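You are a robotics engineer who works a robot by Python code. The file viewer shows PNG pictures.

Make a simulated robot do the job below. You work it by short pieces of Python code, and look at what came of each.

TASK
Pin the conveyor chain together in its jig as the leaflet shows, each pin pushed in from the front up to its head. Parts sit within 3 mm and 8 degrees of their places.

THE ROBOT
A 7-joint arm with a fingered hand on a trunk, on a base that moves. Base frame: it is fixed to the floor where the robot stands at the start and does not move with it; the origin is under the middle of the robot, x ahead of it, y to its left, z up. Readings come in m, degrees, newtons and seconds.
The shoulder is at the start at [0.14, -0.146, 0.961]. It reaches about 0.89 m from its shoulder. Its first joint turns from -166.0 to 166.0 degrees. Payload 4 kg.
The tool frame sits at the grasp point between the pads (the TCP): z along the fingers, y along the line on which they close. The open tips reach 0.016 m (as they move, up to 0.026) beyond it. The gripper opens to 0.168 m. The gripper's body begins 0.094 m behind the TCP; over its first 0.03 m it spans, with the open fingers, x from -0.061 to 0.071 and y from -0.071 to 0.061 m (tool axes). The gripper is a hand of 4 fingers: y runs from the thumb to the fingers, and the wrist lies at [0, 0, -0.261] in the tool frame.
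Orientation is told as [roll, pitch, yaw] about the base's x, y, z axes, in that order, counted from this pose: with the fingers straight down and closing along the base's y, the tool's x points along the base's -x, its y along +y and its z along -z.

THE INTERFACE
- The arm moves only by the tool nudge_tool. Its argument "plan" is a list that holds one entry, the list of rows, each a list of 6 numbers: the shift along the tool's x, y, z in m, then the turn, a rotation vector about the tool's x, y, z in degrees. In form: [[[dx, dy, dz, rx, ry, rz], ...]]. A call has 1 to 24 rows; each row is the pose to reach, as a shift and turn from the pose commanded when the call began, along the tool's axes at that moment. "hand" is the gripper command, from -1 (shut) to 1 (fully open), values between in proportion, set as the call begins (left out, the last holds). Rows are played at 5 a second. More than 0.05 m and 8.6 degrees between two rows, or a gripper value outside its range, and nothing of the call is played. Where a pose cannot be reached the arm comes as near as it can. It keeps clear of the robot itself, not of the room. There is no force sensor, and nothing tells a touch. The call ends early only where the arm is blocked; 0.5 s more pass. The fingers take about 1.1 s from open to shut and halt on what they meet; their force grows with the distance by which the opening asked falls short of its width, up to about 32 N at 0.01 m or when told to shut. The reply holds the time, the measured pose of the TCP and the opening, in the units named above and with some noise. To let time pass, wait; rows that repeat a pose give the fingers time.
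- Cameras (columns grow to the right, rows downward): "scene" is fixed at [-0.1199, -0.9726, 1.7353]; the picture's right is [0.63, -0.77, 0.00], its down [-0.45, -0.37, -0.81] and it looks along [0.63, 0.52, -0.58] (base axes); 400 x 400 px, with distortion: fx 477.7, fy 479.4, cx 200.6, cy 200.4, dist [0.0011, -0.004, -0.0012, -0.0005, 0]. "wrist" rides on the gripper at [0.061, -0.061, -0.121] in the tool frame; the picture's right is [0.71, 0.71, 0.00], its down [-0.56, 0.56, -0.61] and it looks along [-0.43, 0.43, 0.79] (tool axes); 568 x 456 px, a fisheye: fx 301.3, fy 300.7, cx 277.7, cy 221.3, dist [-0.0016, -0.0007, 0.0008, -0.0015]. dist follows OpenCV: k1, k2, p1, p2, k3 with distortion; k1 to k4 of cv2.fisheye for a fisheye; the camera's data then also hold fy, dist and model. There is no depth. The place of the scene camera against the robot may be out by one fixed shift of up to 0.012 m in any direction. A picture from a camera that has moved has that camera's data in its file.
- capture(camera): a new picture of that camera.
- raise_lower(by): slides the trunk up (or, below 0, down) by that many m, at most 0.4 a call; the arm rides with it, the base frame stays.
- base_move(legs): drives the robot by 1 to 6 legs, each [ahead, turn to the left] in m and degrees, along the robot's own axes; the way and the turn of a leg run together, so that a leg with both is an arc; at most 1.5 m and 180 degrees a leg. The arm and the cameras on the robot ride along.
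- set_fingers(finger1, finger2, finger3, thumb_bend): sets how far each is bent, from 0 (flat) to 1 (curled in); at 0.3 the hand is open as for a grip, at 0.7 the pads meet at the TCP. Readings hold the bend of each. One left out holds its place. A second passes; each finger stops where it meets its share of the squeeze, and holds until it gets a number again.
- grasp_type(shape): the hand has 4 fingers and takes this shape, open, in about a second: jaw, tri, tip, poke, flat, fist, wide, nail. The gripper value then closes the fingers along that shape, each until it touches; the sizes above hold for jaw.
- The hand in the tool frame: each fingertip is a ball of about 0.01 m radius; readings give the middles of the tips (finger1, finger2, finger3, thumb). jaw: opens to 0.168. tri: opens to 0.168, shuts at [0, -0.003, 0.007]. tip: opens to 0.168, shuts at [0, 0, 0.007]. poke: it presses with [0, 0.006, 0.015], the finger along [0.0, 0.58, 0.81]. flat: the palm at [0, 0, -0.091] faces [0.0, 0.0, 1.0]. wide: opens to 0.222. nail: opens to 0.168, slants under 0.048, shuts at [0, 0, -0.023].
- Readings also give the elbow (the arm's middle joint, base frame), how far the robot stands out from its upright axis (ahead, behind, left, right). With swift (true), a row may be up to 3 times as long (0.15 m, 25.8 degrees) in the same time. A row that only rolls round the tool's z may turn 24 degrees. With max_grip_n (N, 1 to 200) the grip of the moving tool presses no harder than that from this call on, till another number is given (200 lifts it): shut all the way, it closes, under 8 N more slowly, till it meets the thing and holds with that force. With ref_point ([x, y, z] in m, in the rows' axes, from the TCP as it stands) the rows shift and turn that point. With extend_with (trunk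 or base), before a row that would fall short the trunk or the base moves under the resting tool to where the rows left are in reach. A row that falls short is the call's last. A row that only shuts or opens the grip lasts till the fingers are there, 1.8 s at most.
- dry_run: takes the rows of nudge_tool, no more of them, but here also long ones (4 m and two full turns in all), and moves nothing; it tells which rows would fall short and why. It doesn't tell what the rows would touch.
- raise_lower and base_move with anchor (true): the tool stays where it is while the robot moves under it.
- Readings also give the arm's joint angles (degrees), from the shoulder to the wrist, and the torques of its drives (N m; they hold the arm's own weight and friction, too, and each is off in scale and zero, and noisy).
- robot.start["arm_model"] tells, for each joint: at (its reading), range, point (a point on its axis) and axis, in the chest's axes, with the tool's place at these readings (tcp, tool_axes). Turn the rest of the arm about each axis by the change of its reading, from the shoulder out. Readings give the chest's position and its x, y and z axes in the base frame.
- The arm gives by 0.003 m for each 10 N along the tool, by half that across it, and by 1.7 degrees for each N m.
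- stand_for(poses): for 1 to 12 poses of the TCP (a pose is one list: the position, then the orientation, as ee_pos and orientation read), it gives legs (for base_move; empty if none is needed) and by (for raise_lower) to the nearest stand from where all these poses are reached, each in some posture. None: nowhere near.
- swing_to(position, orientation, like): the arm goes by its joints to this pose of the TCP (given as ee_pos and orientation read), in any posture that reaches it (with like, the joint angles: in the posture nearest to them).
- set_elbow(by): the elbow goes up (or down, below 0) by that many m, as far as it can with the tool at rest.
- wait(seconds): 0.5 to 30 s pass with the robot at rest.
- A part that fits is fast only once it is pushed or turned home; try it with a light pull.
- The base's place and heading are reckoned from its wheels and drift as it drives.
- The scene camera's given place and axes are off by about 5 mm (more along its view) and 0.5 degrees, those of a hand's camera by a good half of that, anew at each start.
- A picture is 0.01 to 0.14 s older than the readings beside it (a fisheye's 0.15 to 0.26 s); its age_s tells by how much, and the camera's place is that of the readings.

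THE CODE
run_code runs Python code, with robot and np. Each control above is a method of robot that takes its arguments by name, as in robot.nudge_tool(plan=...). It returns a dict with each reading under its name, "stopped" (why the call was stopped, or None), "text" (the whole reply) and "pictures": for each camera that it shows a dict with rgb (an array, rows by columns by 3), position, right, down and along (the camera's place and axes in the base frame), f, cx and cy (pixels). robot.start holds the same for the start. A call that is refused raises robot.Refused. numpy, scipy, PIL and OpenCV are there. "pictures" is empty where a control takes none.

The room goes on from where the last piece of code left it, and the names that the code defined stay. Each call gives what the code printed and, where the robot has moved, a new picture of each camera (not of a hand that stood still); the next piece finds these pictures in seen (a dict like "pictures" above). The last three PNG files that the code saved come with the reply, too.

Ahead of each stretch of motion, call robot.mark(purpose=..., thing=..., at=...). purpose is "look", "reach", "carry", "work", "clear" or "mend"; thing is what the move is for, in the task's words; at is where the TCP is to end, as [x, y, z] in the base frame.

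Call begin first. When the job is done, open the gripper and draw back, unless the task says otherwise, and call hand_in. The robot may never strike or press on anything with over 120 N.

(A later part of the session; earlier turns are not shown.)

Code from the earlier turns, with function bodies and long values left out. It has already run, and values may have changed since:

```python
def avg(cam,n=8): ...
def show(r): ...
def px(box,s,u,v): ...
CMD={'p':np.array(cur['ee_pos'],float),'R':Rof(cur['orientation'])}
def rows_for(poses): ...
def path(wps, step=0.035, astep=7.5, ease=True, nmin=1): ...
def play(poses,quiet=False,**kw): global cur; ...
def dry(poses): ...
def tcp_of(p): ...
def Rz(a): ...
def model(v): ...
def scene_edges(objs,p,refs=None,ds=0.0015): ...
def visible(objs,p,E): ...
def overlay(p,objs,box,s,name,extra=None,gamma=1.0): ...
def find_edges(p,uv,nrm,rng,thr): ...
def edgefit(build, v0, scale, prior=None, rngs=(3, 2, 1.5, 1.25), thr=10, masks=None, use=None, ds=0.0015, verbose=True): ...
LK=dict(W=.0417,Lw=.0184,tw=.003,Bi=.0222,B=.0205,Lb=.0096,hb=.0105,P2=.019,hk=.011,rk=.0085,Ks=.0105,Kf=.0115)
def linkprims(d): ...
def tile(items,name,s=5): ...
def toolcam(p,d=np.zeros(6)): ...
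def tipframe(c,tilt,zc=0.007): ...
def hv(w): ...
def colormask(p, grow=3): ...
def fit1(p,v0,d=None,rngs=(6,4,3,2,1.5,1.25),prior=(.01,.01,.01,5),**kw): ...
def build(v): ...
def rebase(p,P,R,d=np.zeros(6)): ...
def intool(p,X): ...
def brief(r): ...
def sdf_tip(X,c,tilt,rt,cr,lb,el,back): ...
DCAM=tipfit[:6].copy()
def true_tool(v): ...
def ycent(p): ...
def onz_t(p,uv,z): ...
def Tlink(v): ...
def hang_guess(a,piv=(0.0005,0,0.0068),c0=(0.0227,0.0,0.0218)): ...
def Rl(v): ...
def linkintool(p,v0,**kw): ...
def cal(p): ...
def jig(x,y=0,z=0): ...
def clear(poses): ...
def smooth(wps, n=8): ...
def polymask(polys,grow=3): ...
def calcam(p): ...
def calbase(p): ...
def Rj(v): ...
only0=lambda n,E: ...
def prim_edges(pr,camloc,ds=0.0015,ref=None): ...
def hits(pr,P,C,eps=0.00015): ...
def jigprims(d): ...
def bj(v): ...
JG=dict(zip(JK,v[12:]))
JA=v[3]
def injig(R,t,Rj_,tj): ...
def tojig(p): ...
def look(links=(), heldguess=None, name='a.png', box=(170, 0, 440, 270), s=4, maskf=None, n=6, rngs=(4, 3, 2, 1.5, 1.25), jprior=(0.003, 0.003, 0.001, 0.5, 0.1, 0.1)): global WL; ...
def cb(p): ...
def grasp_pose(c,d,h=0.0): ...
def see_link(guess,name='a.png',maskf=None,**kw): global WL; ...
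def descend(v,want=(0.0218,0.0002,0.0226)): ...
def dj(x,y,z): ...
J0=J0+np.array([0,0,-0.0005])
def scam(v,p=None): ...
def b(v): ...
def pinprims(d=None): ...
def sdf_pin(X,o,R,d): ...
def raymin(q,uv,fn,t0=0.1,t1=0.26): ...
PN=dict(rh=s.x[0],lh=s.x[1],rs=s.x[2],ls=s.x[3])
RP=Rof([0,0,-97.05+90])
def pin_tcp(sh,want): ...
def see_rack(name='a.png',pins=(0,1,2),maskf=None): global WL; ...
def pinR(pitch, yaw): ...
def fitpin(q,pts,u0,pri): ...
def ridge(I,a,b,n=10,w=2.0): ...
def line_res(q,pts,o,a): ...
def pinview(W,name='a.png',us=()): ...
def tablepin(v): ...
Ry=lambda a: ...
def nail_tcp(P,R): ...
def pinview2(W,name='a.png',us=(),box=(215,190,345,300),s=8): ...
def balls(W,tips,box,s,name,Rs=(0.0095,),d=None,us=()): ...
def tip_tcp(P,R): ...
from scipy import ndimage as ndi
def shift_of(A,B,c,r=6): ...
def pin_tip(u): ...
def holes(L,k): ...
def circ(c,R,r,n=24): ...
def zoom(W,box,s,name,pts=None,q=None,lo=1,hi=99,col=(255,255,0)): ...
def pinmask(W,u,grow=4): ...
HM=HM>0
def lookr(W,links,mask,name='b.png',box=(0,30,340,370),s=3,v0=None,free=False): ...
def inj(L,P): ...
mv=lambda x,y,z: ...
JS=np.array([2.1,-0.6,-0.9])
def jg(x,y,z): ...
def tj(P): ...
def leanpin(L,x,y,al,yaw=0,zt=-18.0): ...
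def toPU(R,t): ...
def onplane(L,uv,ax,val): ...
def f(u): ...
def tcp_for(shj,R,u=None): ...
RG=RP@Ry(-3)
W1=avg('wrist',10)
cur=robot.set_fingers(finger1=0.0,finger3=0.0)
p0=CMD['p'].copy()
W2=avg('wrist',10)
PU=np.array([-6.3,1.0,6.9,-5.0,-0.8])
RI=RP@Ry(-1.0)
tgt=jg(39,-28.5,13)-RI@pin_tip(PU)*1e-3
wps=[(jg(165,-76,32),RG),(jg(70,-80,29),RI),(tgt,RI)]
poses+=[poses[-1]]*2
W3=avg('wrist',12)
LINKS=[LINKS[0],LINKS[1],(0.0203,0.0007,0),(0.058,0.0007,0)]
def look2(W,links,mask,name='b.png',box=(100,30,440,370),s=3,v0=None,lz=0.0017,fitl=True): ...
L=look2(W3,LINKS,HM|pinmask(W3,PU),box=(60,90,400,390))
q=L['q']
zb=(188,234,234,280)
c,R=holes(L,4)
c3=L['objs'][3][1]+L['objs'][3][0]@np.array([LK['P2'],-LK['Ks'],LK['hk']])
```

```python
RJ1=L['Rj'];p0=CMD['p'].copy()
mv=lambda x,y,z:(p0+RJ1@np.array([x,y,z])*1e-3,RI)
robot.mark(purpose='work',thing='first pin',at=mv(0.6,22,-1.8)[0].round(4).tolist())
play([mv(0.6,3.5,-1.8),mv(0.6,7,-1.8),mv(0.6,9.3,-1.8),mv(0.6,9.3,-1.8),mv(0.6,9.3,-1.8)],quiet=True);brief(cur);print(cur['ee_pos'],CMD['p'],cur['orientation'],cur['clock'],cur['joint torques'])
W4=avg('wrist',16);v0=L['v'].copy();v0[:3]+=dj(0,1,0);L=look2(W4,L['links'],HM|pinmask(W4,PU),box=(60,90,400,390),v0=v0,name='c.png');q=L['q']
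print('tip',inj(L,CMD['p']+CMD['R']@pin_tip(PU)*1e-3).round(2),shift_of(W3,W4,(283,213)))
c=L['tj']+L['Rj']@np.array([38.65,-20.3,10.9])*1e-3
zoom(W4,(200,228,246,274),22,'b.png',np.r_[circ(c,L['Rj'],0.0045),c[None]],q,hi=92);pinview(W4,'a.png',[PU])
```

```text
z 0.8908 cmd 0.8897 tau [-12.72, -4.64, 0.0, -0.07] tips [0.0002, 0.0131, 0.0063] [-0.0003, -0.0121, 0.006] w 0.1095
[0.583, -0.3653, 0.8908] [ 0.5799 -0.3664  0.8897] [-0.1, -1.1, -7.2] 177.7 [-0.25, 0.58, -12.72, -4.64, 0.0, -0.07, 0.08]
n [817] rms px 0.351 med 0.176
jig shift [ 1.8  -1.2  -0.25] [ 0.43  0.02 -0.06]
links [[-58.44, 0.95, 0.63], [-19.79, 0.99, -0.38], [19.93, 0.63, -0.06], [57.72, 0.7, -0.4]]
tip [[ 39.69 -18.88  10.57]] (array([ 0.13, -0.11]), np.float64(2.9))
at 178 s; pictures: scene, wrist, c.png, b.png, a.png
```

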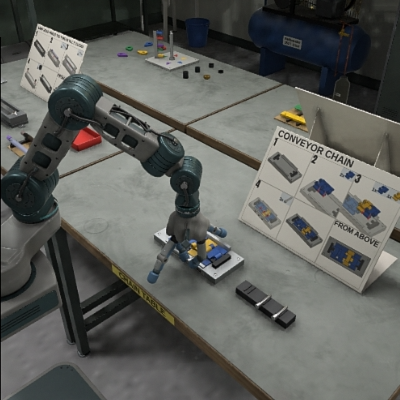

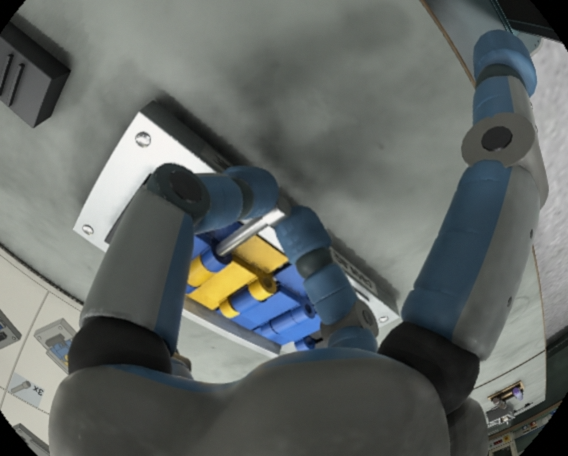

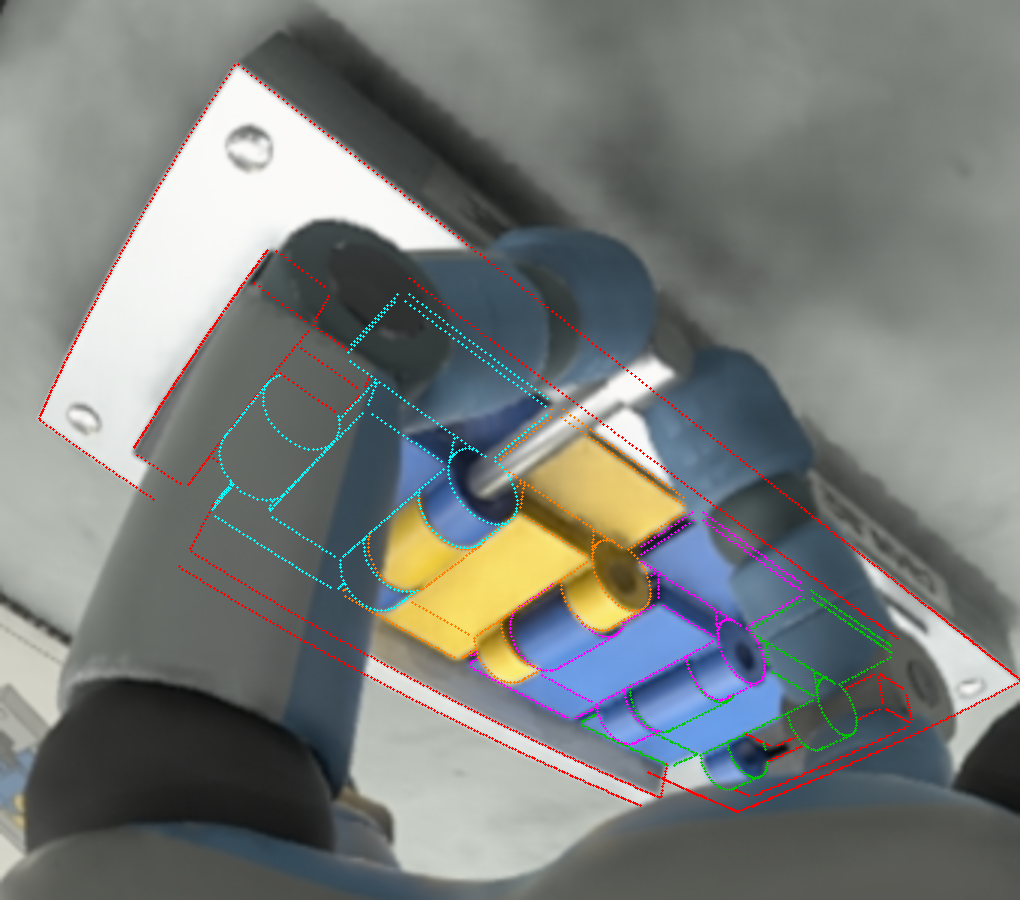

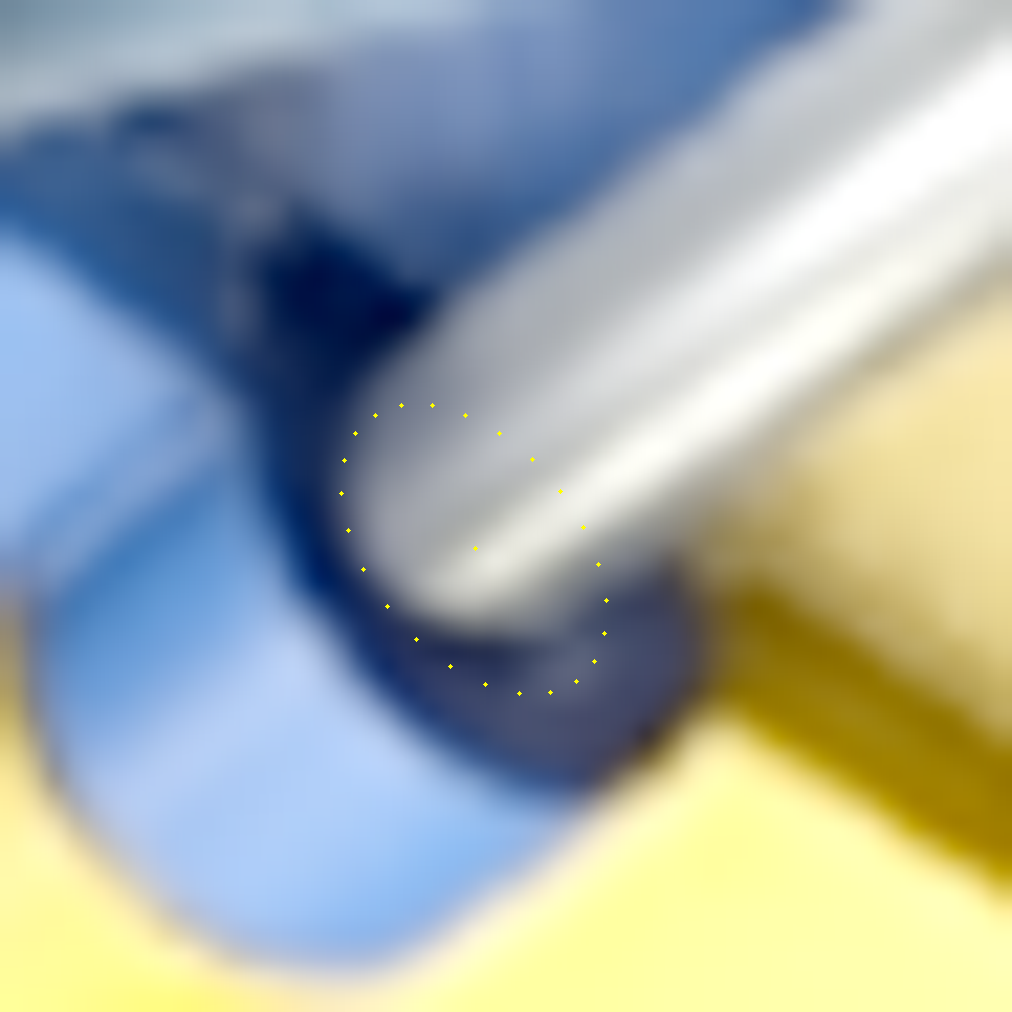

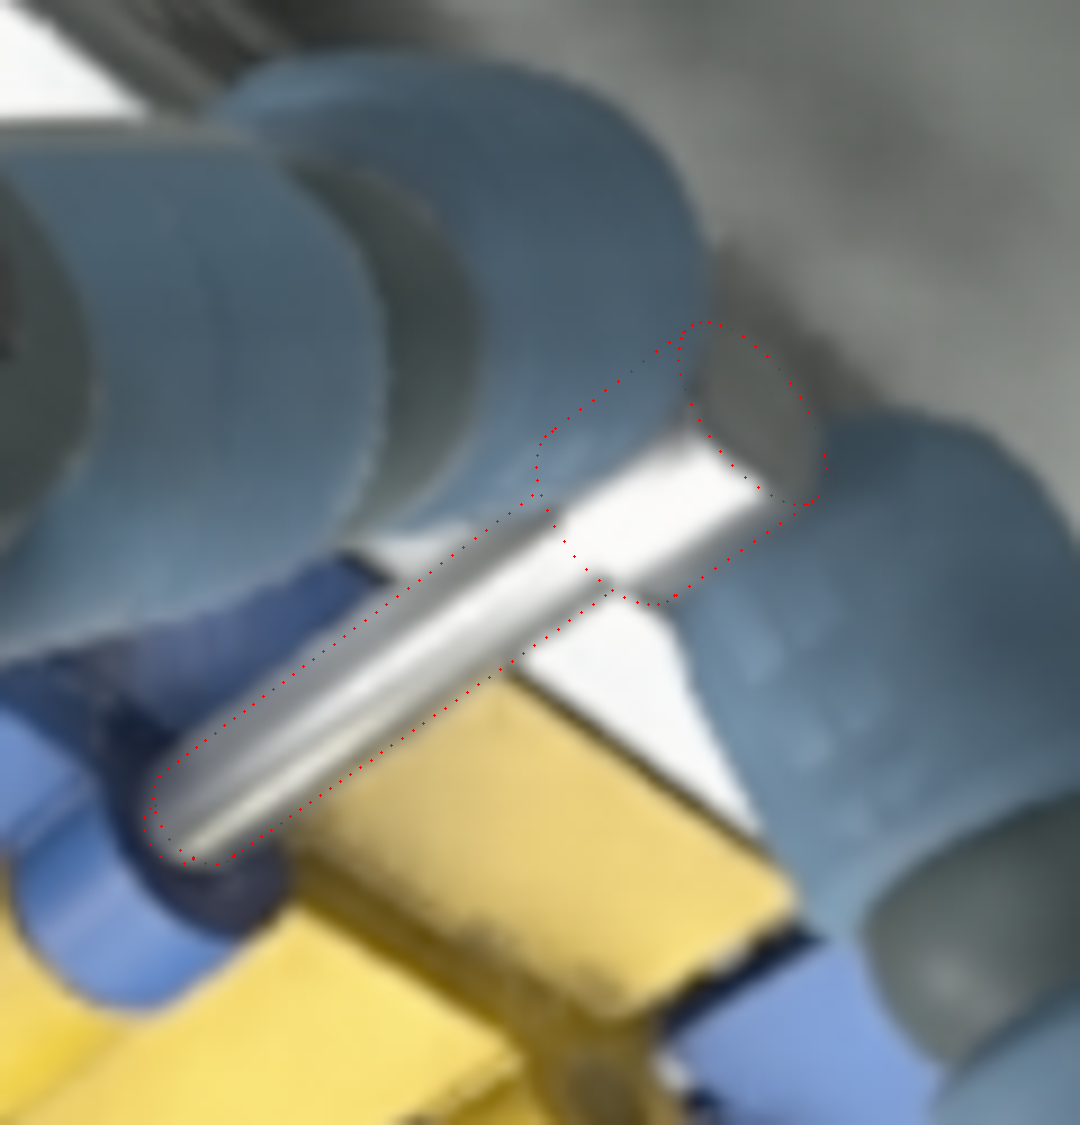

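```python
p0=CMD['p'].copy()
play([mv(-0.8,2,0),mv(-0.8,4.5,0.1),mv(-0.8,7,0.2),mv(-0.8,7,0.2),mv(-0.8,7,0.2)],quiet=True);brief(cur);print(cur['ee_pos'],CMD['p'],cur['orientation'],cur['clock'],cur['joint torques'])
W5=avg('wrist',12);v0=L['v'].copy();L=look2(W5,L['links'],HM|pinmask(W5,PU),box=(60,60,400,360),v0=v0,name='c.png');q=L['q']
print('tip',inj(L,CMD['p']+CMD['R']@pin_tip(PU)*1e-3).round(2),shift_of(W3,W5,(283,213)));pinview(W5,'a.png',[PU])
```

```text
z 0.8908 cmd 0.8899 tau [-12.72, -4.74, 0.0, -0.06] tips [0.0002, 0.0131, 0.0063] [-0.0003, -0.0121, 0.006] w 0.1092
[0.5888, -0.3653, 0.8908] [ 0.5869 -0.3665  0.8899] [-0.1, -1.1, -7.2] 178.8 [-0.49, 0.56, -12.72, -4.74, 0.0, -0.06, 0.05]
n [865] rms px 0.338 med 0.171
jig shift [ 2.14 -0.55 -0.42] [ 0.46  0.04 -0.05]
links [[-58.92, 0.78, -0.28], [-20.07, 1.05, -1.1], [20.03, 0.56, -0.01], [57.73, 0.98, 0.04]]
tip [[ 38.55 -12.55  10.94]] (array([-0.14,  0.09]), np.float64(2.3))
at 179 s; pictures: scene, wrist, c.png, a.png
```

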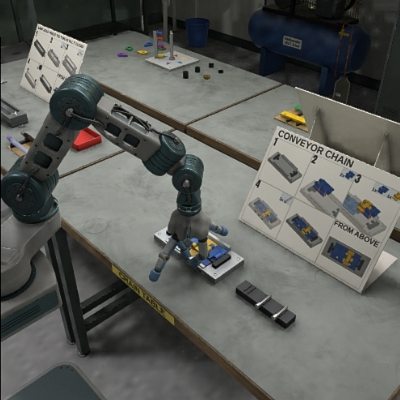

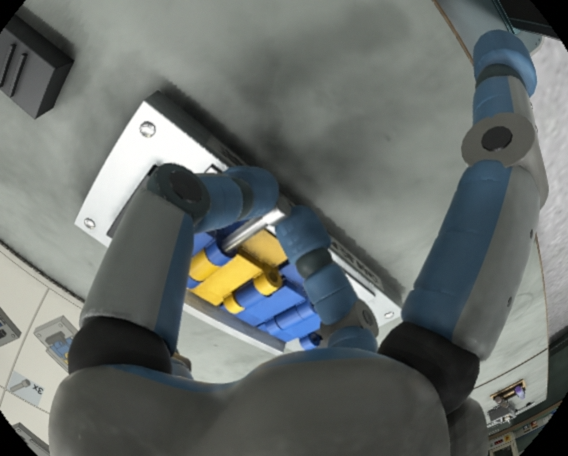

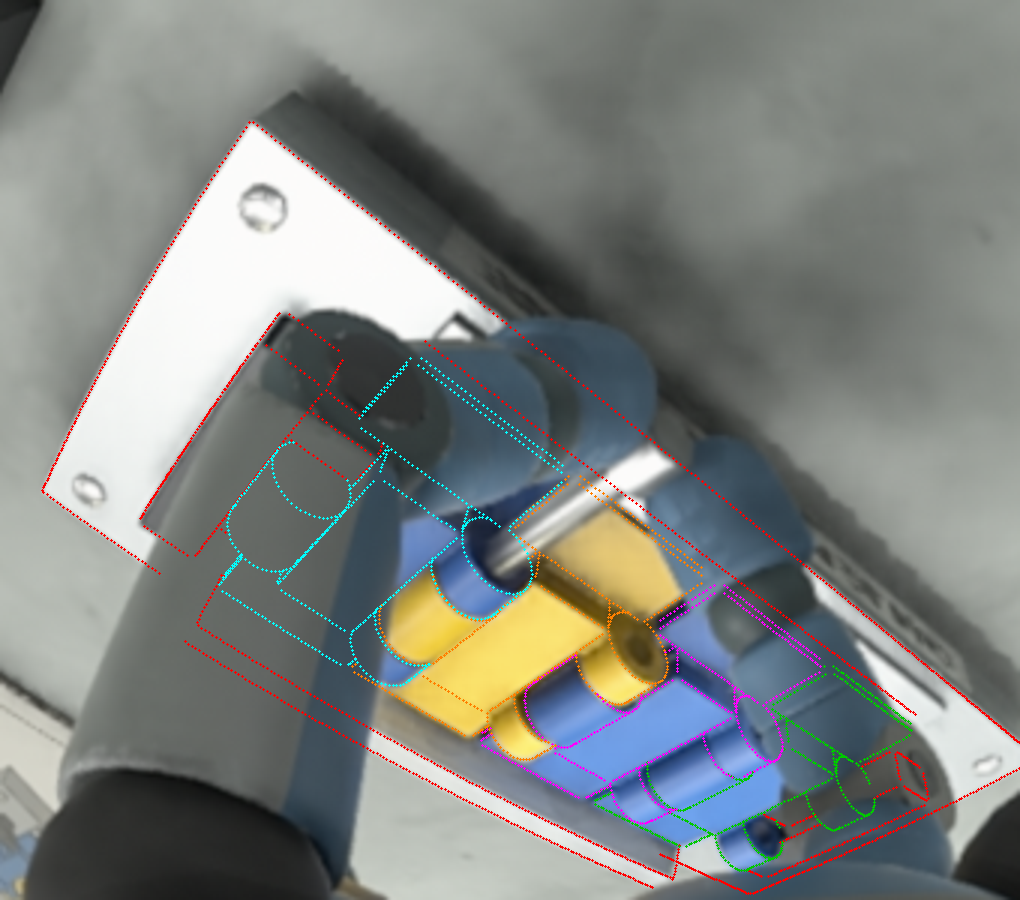

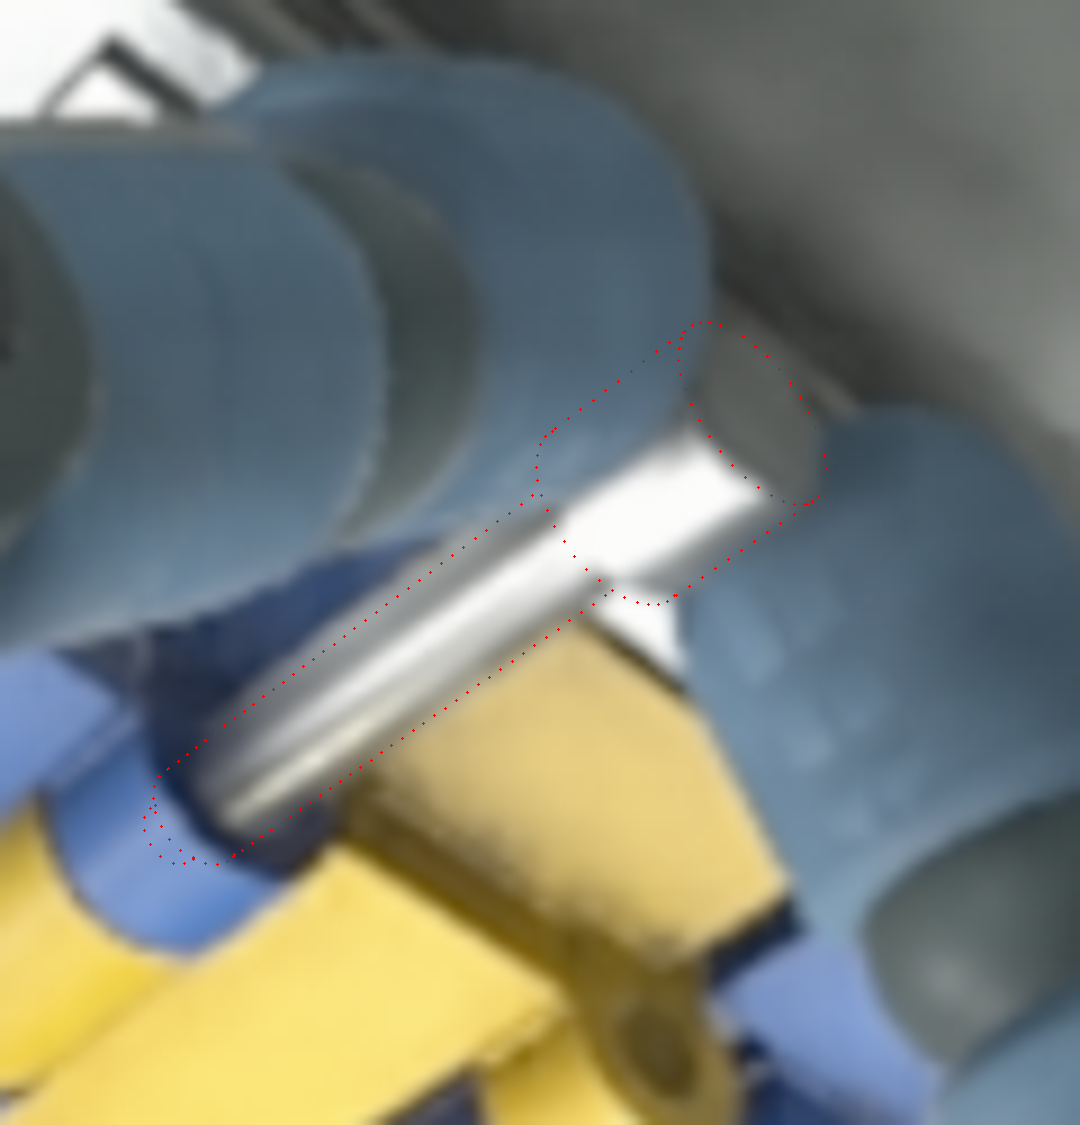

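```python
p0=CMD['p'].copy()
play([mv(0,2.5,0.1),mv(0,5,0.2),mv(0,7.5,0.3),mv(0,7.5,0.3),mv(0,7.5,0.3)],quiet=True);brief(cur);print(cur['ee_pos'],CMD['p'],cur['orientation'],cur['clock'],cur['joint torques'])
W6=avg('wrist',12);v0=L['v'].copy();L=look2(W6,L['links'],HM|pinmask(W6,PU),box=(60,60,400,360),v0=v0,name='c.png');q=L['q']
print('tip',inj(L,CMD['p']+CMD['R']@pin_tip(PU)*1e-3).round(2),shift_of(W3,W6,(283,213)));pinview(W6,'a.png',[PU])
```

```text
z 0.8905 cmd 0.8902 tau [-12.74, -4.7, -0.01, -0.05] tips [0.0002, 0.0131, 0.0063] [-0.0003, -0.0121, 0.006] w 0.1092
[0.5963, -0.3634, 0.8905] [ 0.5943 -0.3674  0.8902] [-0.1, -1.1, -7.2] 179.9 [-0.47, 0.77, -12.74, -4.7, -0.01, -0.05, 0.09]
n [863] rms px 0.312 med 0.179
jig shift [ 2.16 -0.3  -1.11] [ 0.41  0.02 -0.17]
links [[-58.89, 0.8, -0.27], [-20.08, 0.89, -0.94], [19.32, 1.28, 0.44], [57.24, 1.0, -0.15]]
tip [[38.54 -5.24 11.92]] (array([-0.06, -0.06]), np.float64(2.5))
at 180 s; pictures: scene, wrist, c.png, a.png
```

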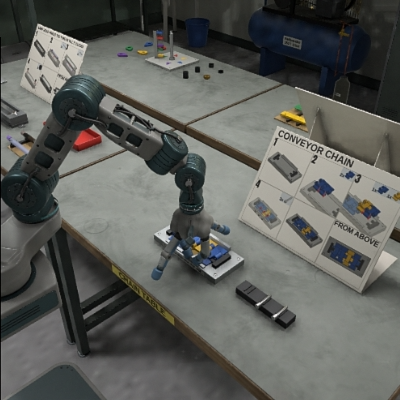

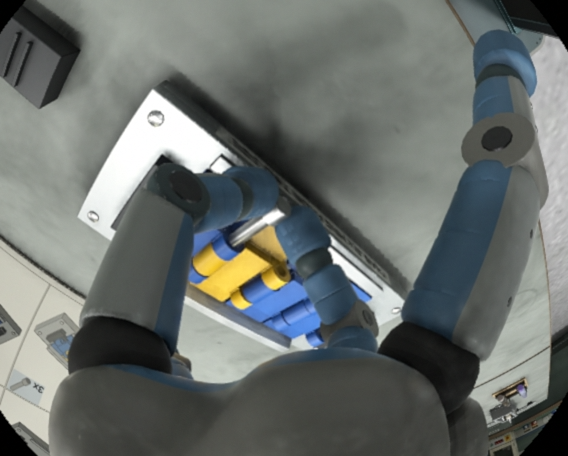

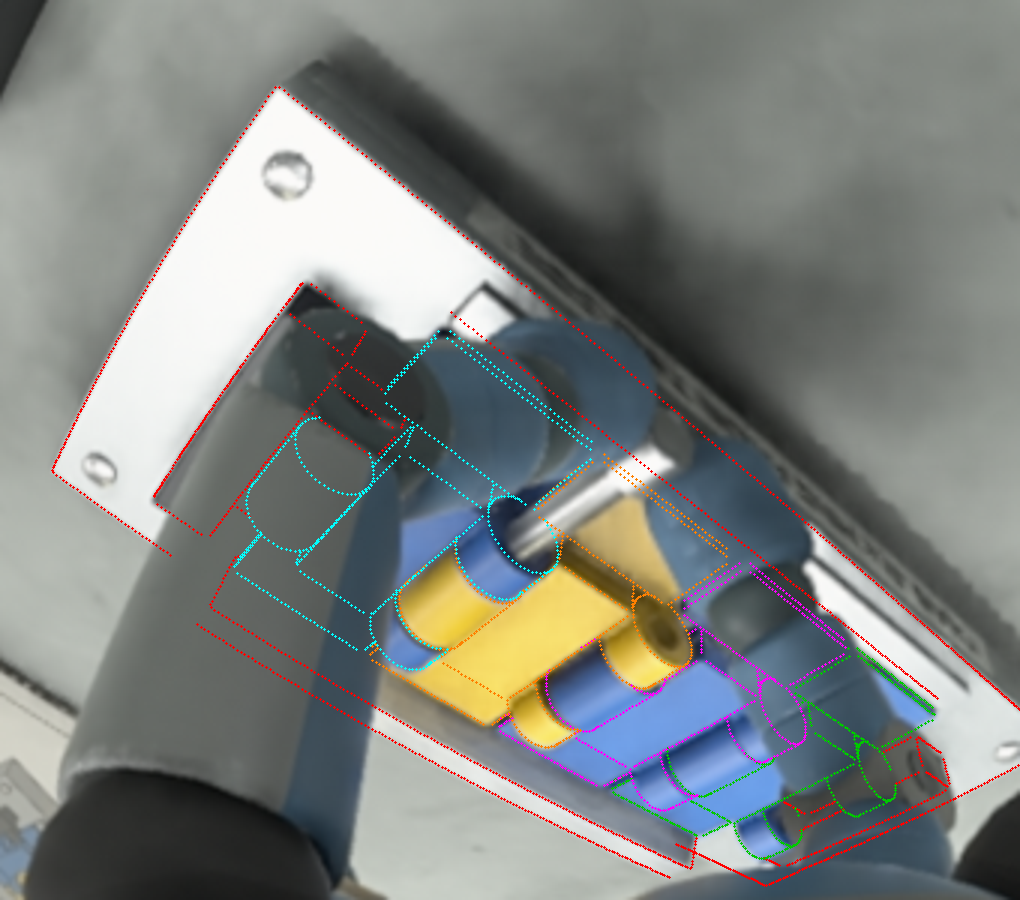

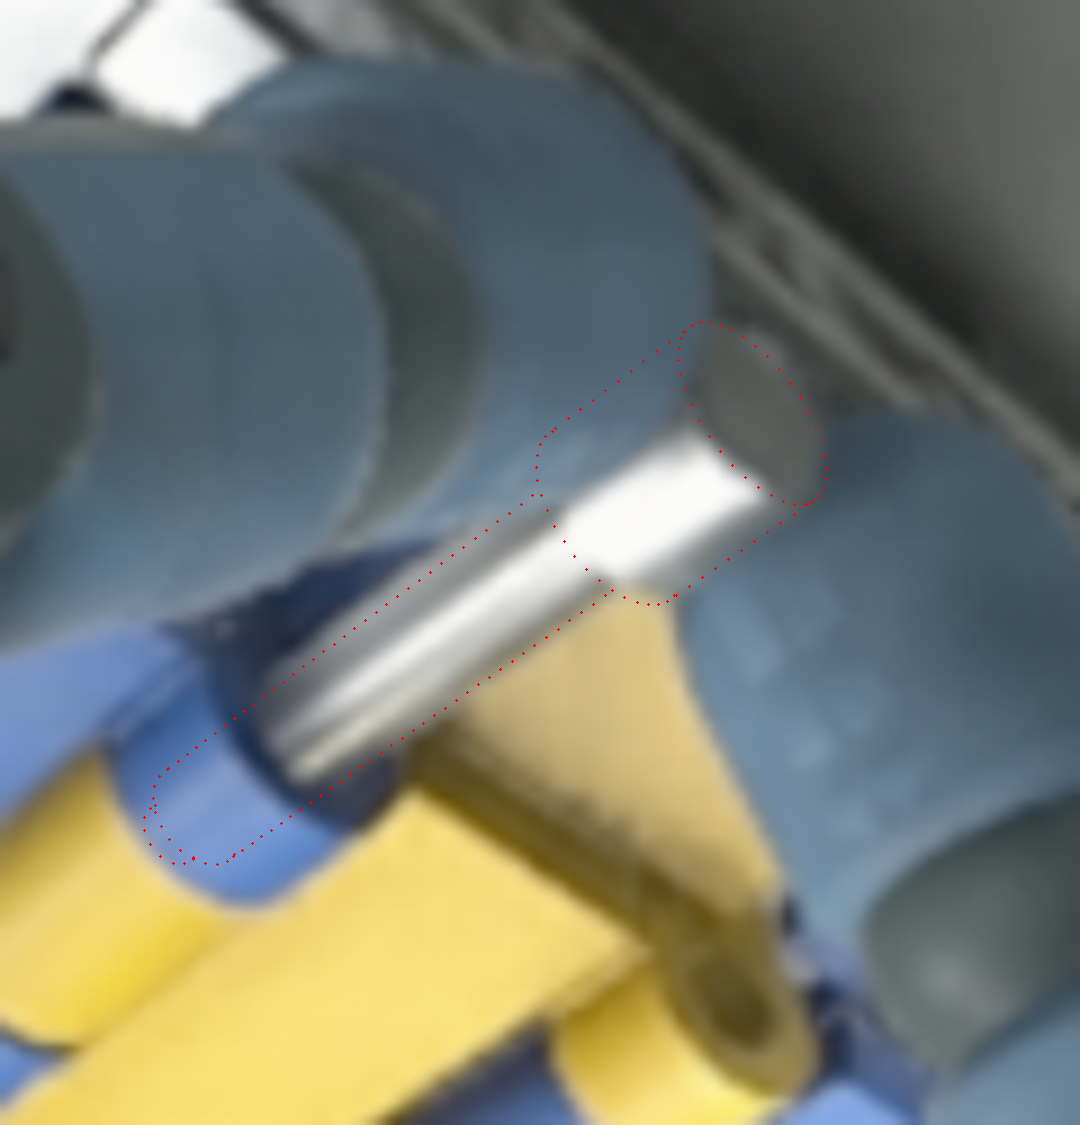

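```python
PINJ=inj(L,CMD['p']+CMD['R']@PU[:3]*1e-3)[0];print(PINJ,inj(L,CMD['p']+CMD['R']@[0,0,0.0063]))
p0=CMD['p'].copy()
play([mv(0,0,-0.5),mv(0,0,-0.5),mv(0,-6,0),mv(0,-14,0.8),mv(0,-18,1),mv(0,-18,1),mv(0,-18,1)],hand=hv(0.022),quiet=True);brief(cur);print(cur['bend'],cur['ee_pos'],CMD['p'],cur['clock'],cur['joint torques'])
W7=avg('wrist',12);v0=L['v'].copy();L=look2(W7,L['links'],ndi.binary_dilation(HM,iterations=10)|pinmask(W7,[-24,1,12,0,0]),box=(60,60,400,360),v0=v0,name='c.png');q=L['q']
def jpin(L,x,y,z,al=0,yaw=0):
    a=Rz(yaw)@np.array([0,np.cos(np.radians(al)),np.sin(np.radians(al))]);e=np.cross(a,[0,0,1.]);e/=np.linalg.norm(e)
    return L['Rj']@np.array([e,a,np.cross(e,a)]).T,L['tj']+L['Rj']@np.array([x,y,z])*1e-3,pinprims()
overlay(q,[jpin(L,38.5,-47.1,10.3,1)],(190,170,310,290),9,'a.png',gamma=0.7);print(inj(L,CMD['p']+CMD['R']@[0,0,0.0066]))
```

```text
[ 37.8664 -47.1269  14.9752] [[ 38.8529 -53.437   15.4844]]
z 0.8917 cmd 0.8912 tau [-11.9, -5.16, 0.17, 0.09] tips [-0.0002, 0.0194, 0.007] [-0.0004, -0.0212, 0.0064] w 0.0212
[0.05, 0.65, 0.04, 0.65] [0.5787, -0.3643, 0.8917] [ 0.5765 -0.3652  0.8912] 182.1 [0.39, 0.02, -11.9, -5.16, 0.17, 0.09, 0.08]
n [522] rms px 0.38 med 0.182
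jig shift [ 2.07 -1.09 -0.52] [0.38 0.06 0.18]
links [[-58.99, 0.88, -0.64], [-19.83, 1.02, -0.64], [19.59, 1.08, 0.19], [57.71, 1.11, 0.24]]
[[ 38.9753 -70.7111  15.2309]]
at 182 s; pictures: scene, wrist, c.png, a.png
```

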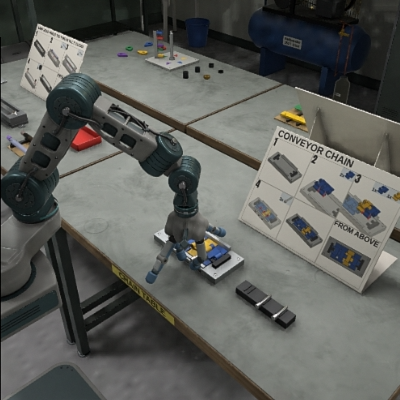

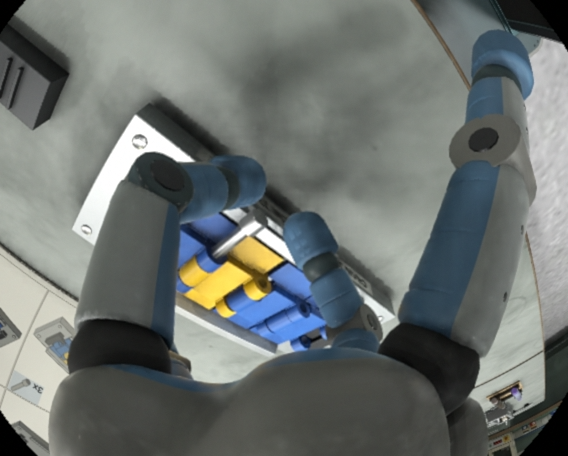

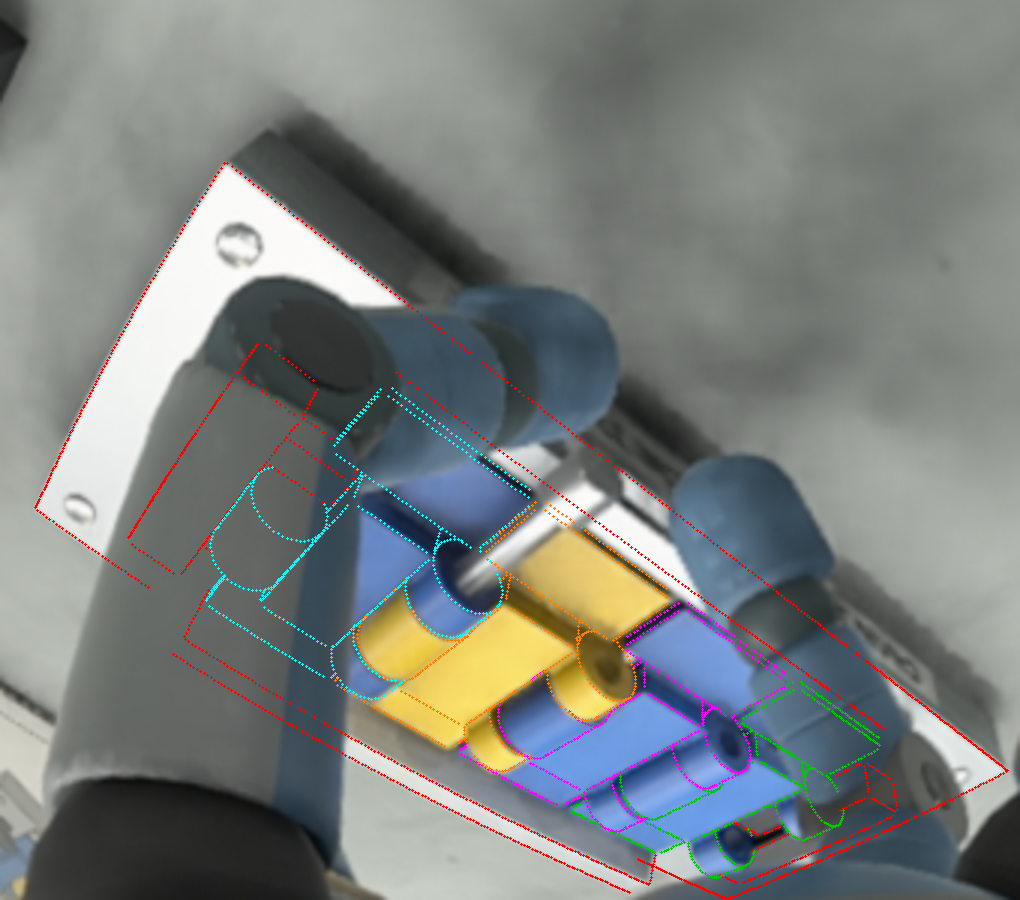

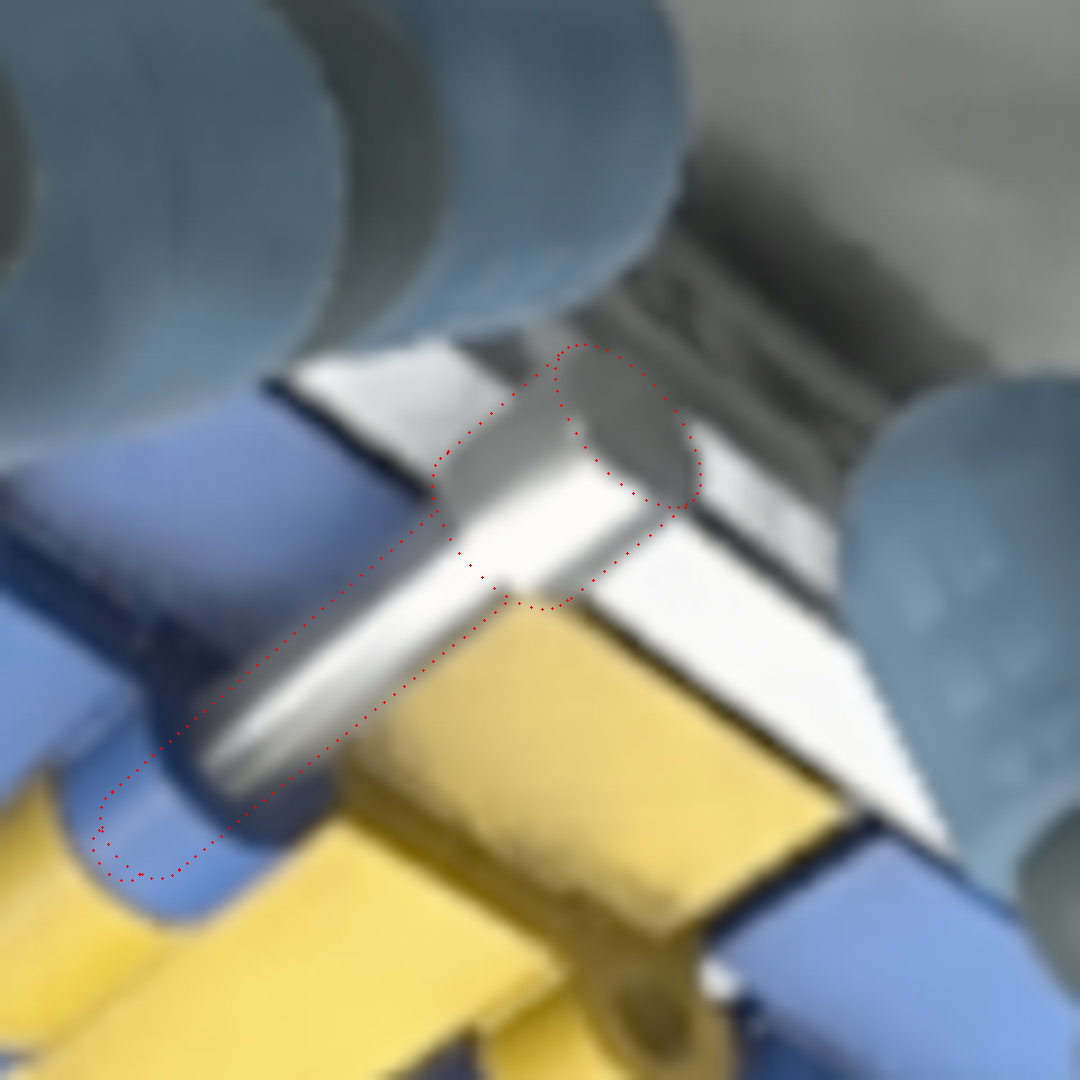

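```python
p0=CMD['p'].copy();RJ1=L['Rj']
robot.mark(purpose='work',thing='first pin',at=mv(0,33,1.4)[0].round(4).tolist())
play([mv(0,0,1.4),mv(0,1,1.4)]+[mv(0,y,1.4) for y in (5,10,15,20,25,25,25)],hand=hv(0.002),quiet=True);brief(cur);print(cur['bend'],cur['ee_pos'],CMD['p'],cur['clock'],cur['joint torques'])
W8=avg('wrist',12);v0=L['v'].copy();L=look2(W8,L['links'],ndi.binary_dilation(HM,iterations=6)|pinmask(W8,[-20,1,12,0,0]),box=(60,30,400,330),v0=v0,name='c.png');q=L['q']
c=inj(L,CMD['p']+CMD['R']@[0,0,0.0066])[0];print(c)
overlay(q,[jpin(L,38.5,c[1]+8.3+11.3,10.4,0.5)],(200,170,320,290),9,'a.png',gamma=0.7)
```

```text
z 0.8942 cmd 0.8925 tau [-12.95, -4.86, 0.05, 0.01] tips [0.0004, 0.0078, 0.0053] [-0.0004, -0.0045, 0.0062] w 0.0002
[0.21, 0.71, 0.21, 0.7] [0.6027, -0.3663, 0.8942] [ 0.6013 -0.3682  0.8925] 184.4 [-0.01, 0.38, -12.95, -4.86, 0.05, 0.01, 0.08]
n [670] rms px 0.307 med 0.178
jig shift [ 2.33 -0.57 -0.76] [ 0.4   0.   -0.02]
links [[-58.58, 0.68, -0.12], [-19.58, 0.85, -0.24], [19.41, 1.16, 0.26], [57.85, 1.53, -0.13]]
[ 38.7046 -46.191   17.0103]
at 184 s; pictures: scene, wrist, c.png, a.png
```

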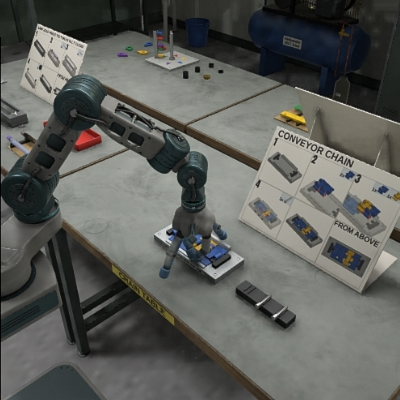

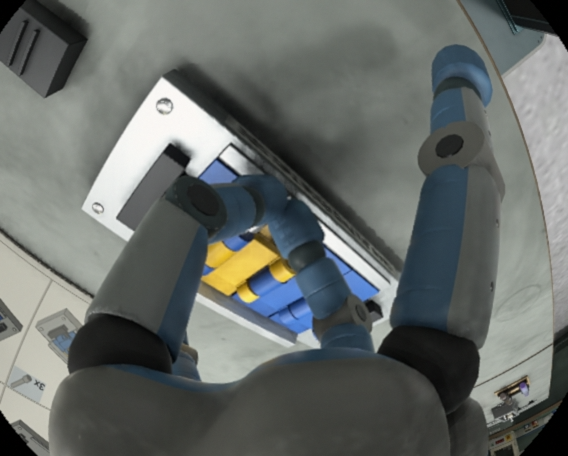

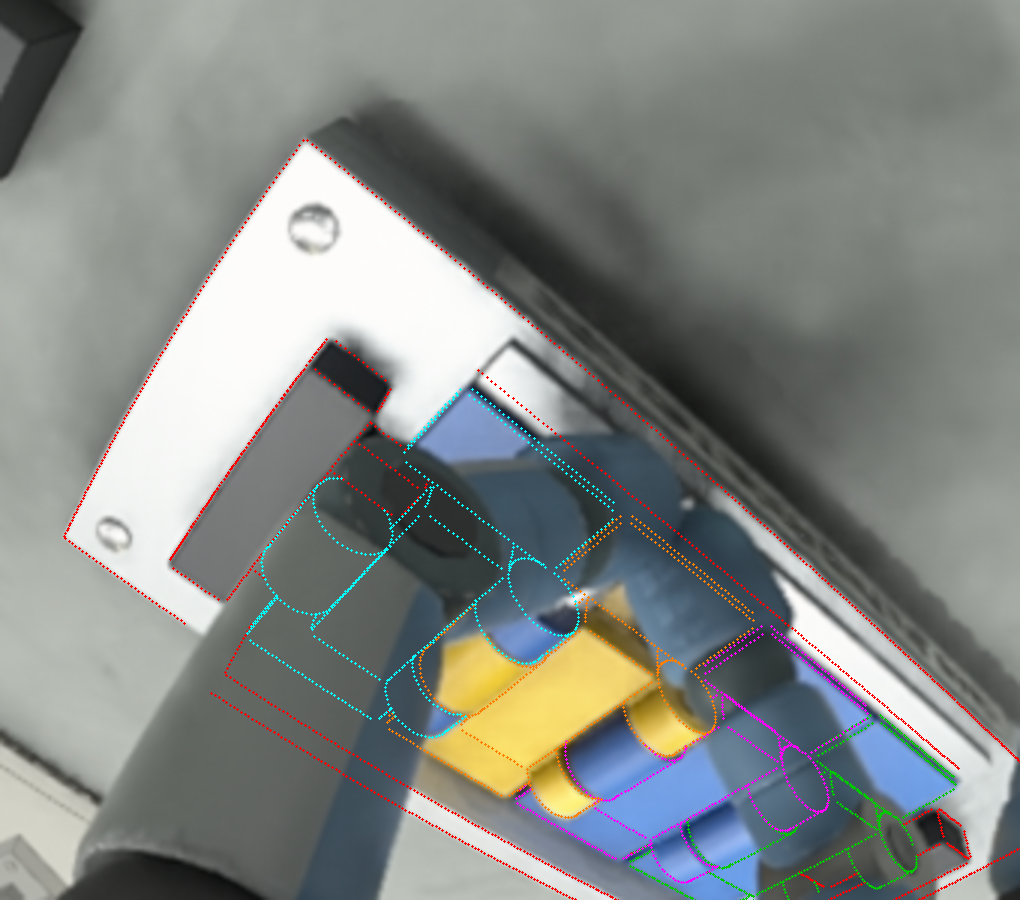

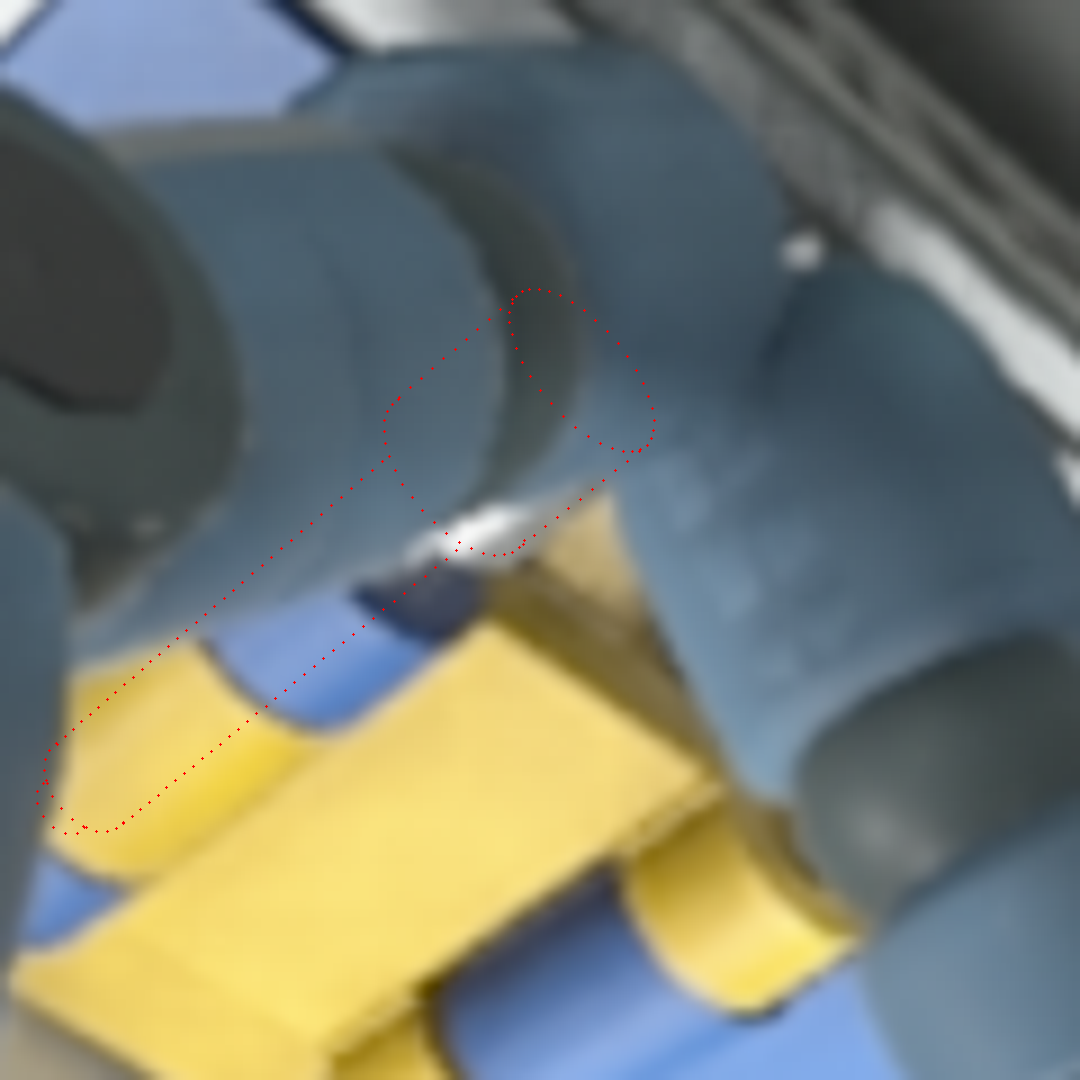

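```python
p0=CMD['p'].copy()
play([mv(0,y,-0.3) for y in (3.5,6.5,9,9,9)],quiet=True);brief(cur);print(cur['bend'],cur['ee_pos'],CMD['p'],cur['orientation'],cur['clock'],cur['joint torques'])
W9=avg('wrist',12);v0=L['v'].copy();L=look2(W9,L['links'],ndi.binary_dilation(HM,iterations=12)|pinmask(W9,[-20,1,12,0,0]),box=(60,30,400,330),v0=v0,name='c.png');q=L['q']
c=inj(L,CMD['p']+CMD['R']@[0,0,0.0066])[0];print(c)
overlay(q,[jpin(L,38.5,-19.8,10.4,0)],(200,170,320,290),9,'a.png',gamma=0.7)
```

```text
z 0.8927 cmd 0.8922 tau [-12.85, -5.71, -0.52, -0.63] tips [0.0004, 0.0081, 0.0067] [-0.0004, -0.0045, 0.0062] w 0.0002
[0.28, 0.71, 0.26, 0.7] [0.6103, -0.3671, 0.8927] [ 0.6102 -0.3693  0.8922] [0.0, -1.0, -7.3] 185.9 [-0.59, -0.49, -12.85, -5.71, -0.52, -0.63, 0.08]
n [580] rms px 0.342 med 0.2
jig shift [ 1.88  0.24 -0.59] [ 0.47 -0.02  0.31]
links [[-57.74, 0.2, 0.77], [-18.17, 0.92, 1.23], [20.01, 0.95, 0.61], [58.19, 1.48, -0.21]]
[ 39.1198 -38.1436  16.2482]
at 186 s; pictures: scene, wrist, c.png, a.png
```

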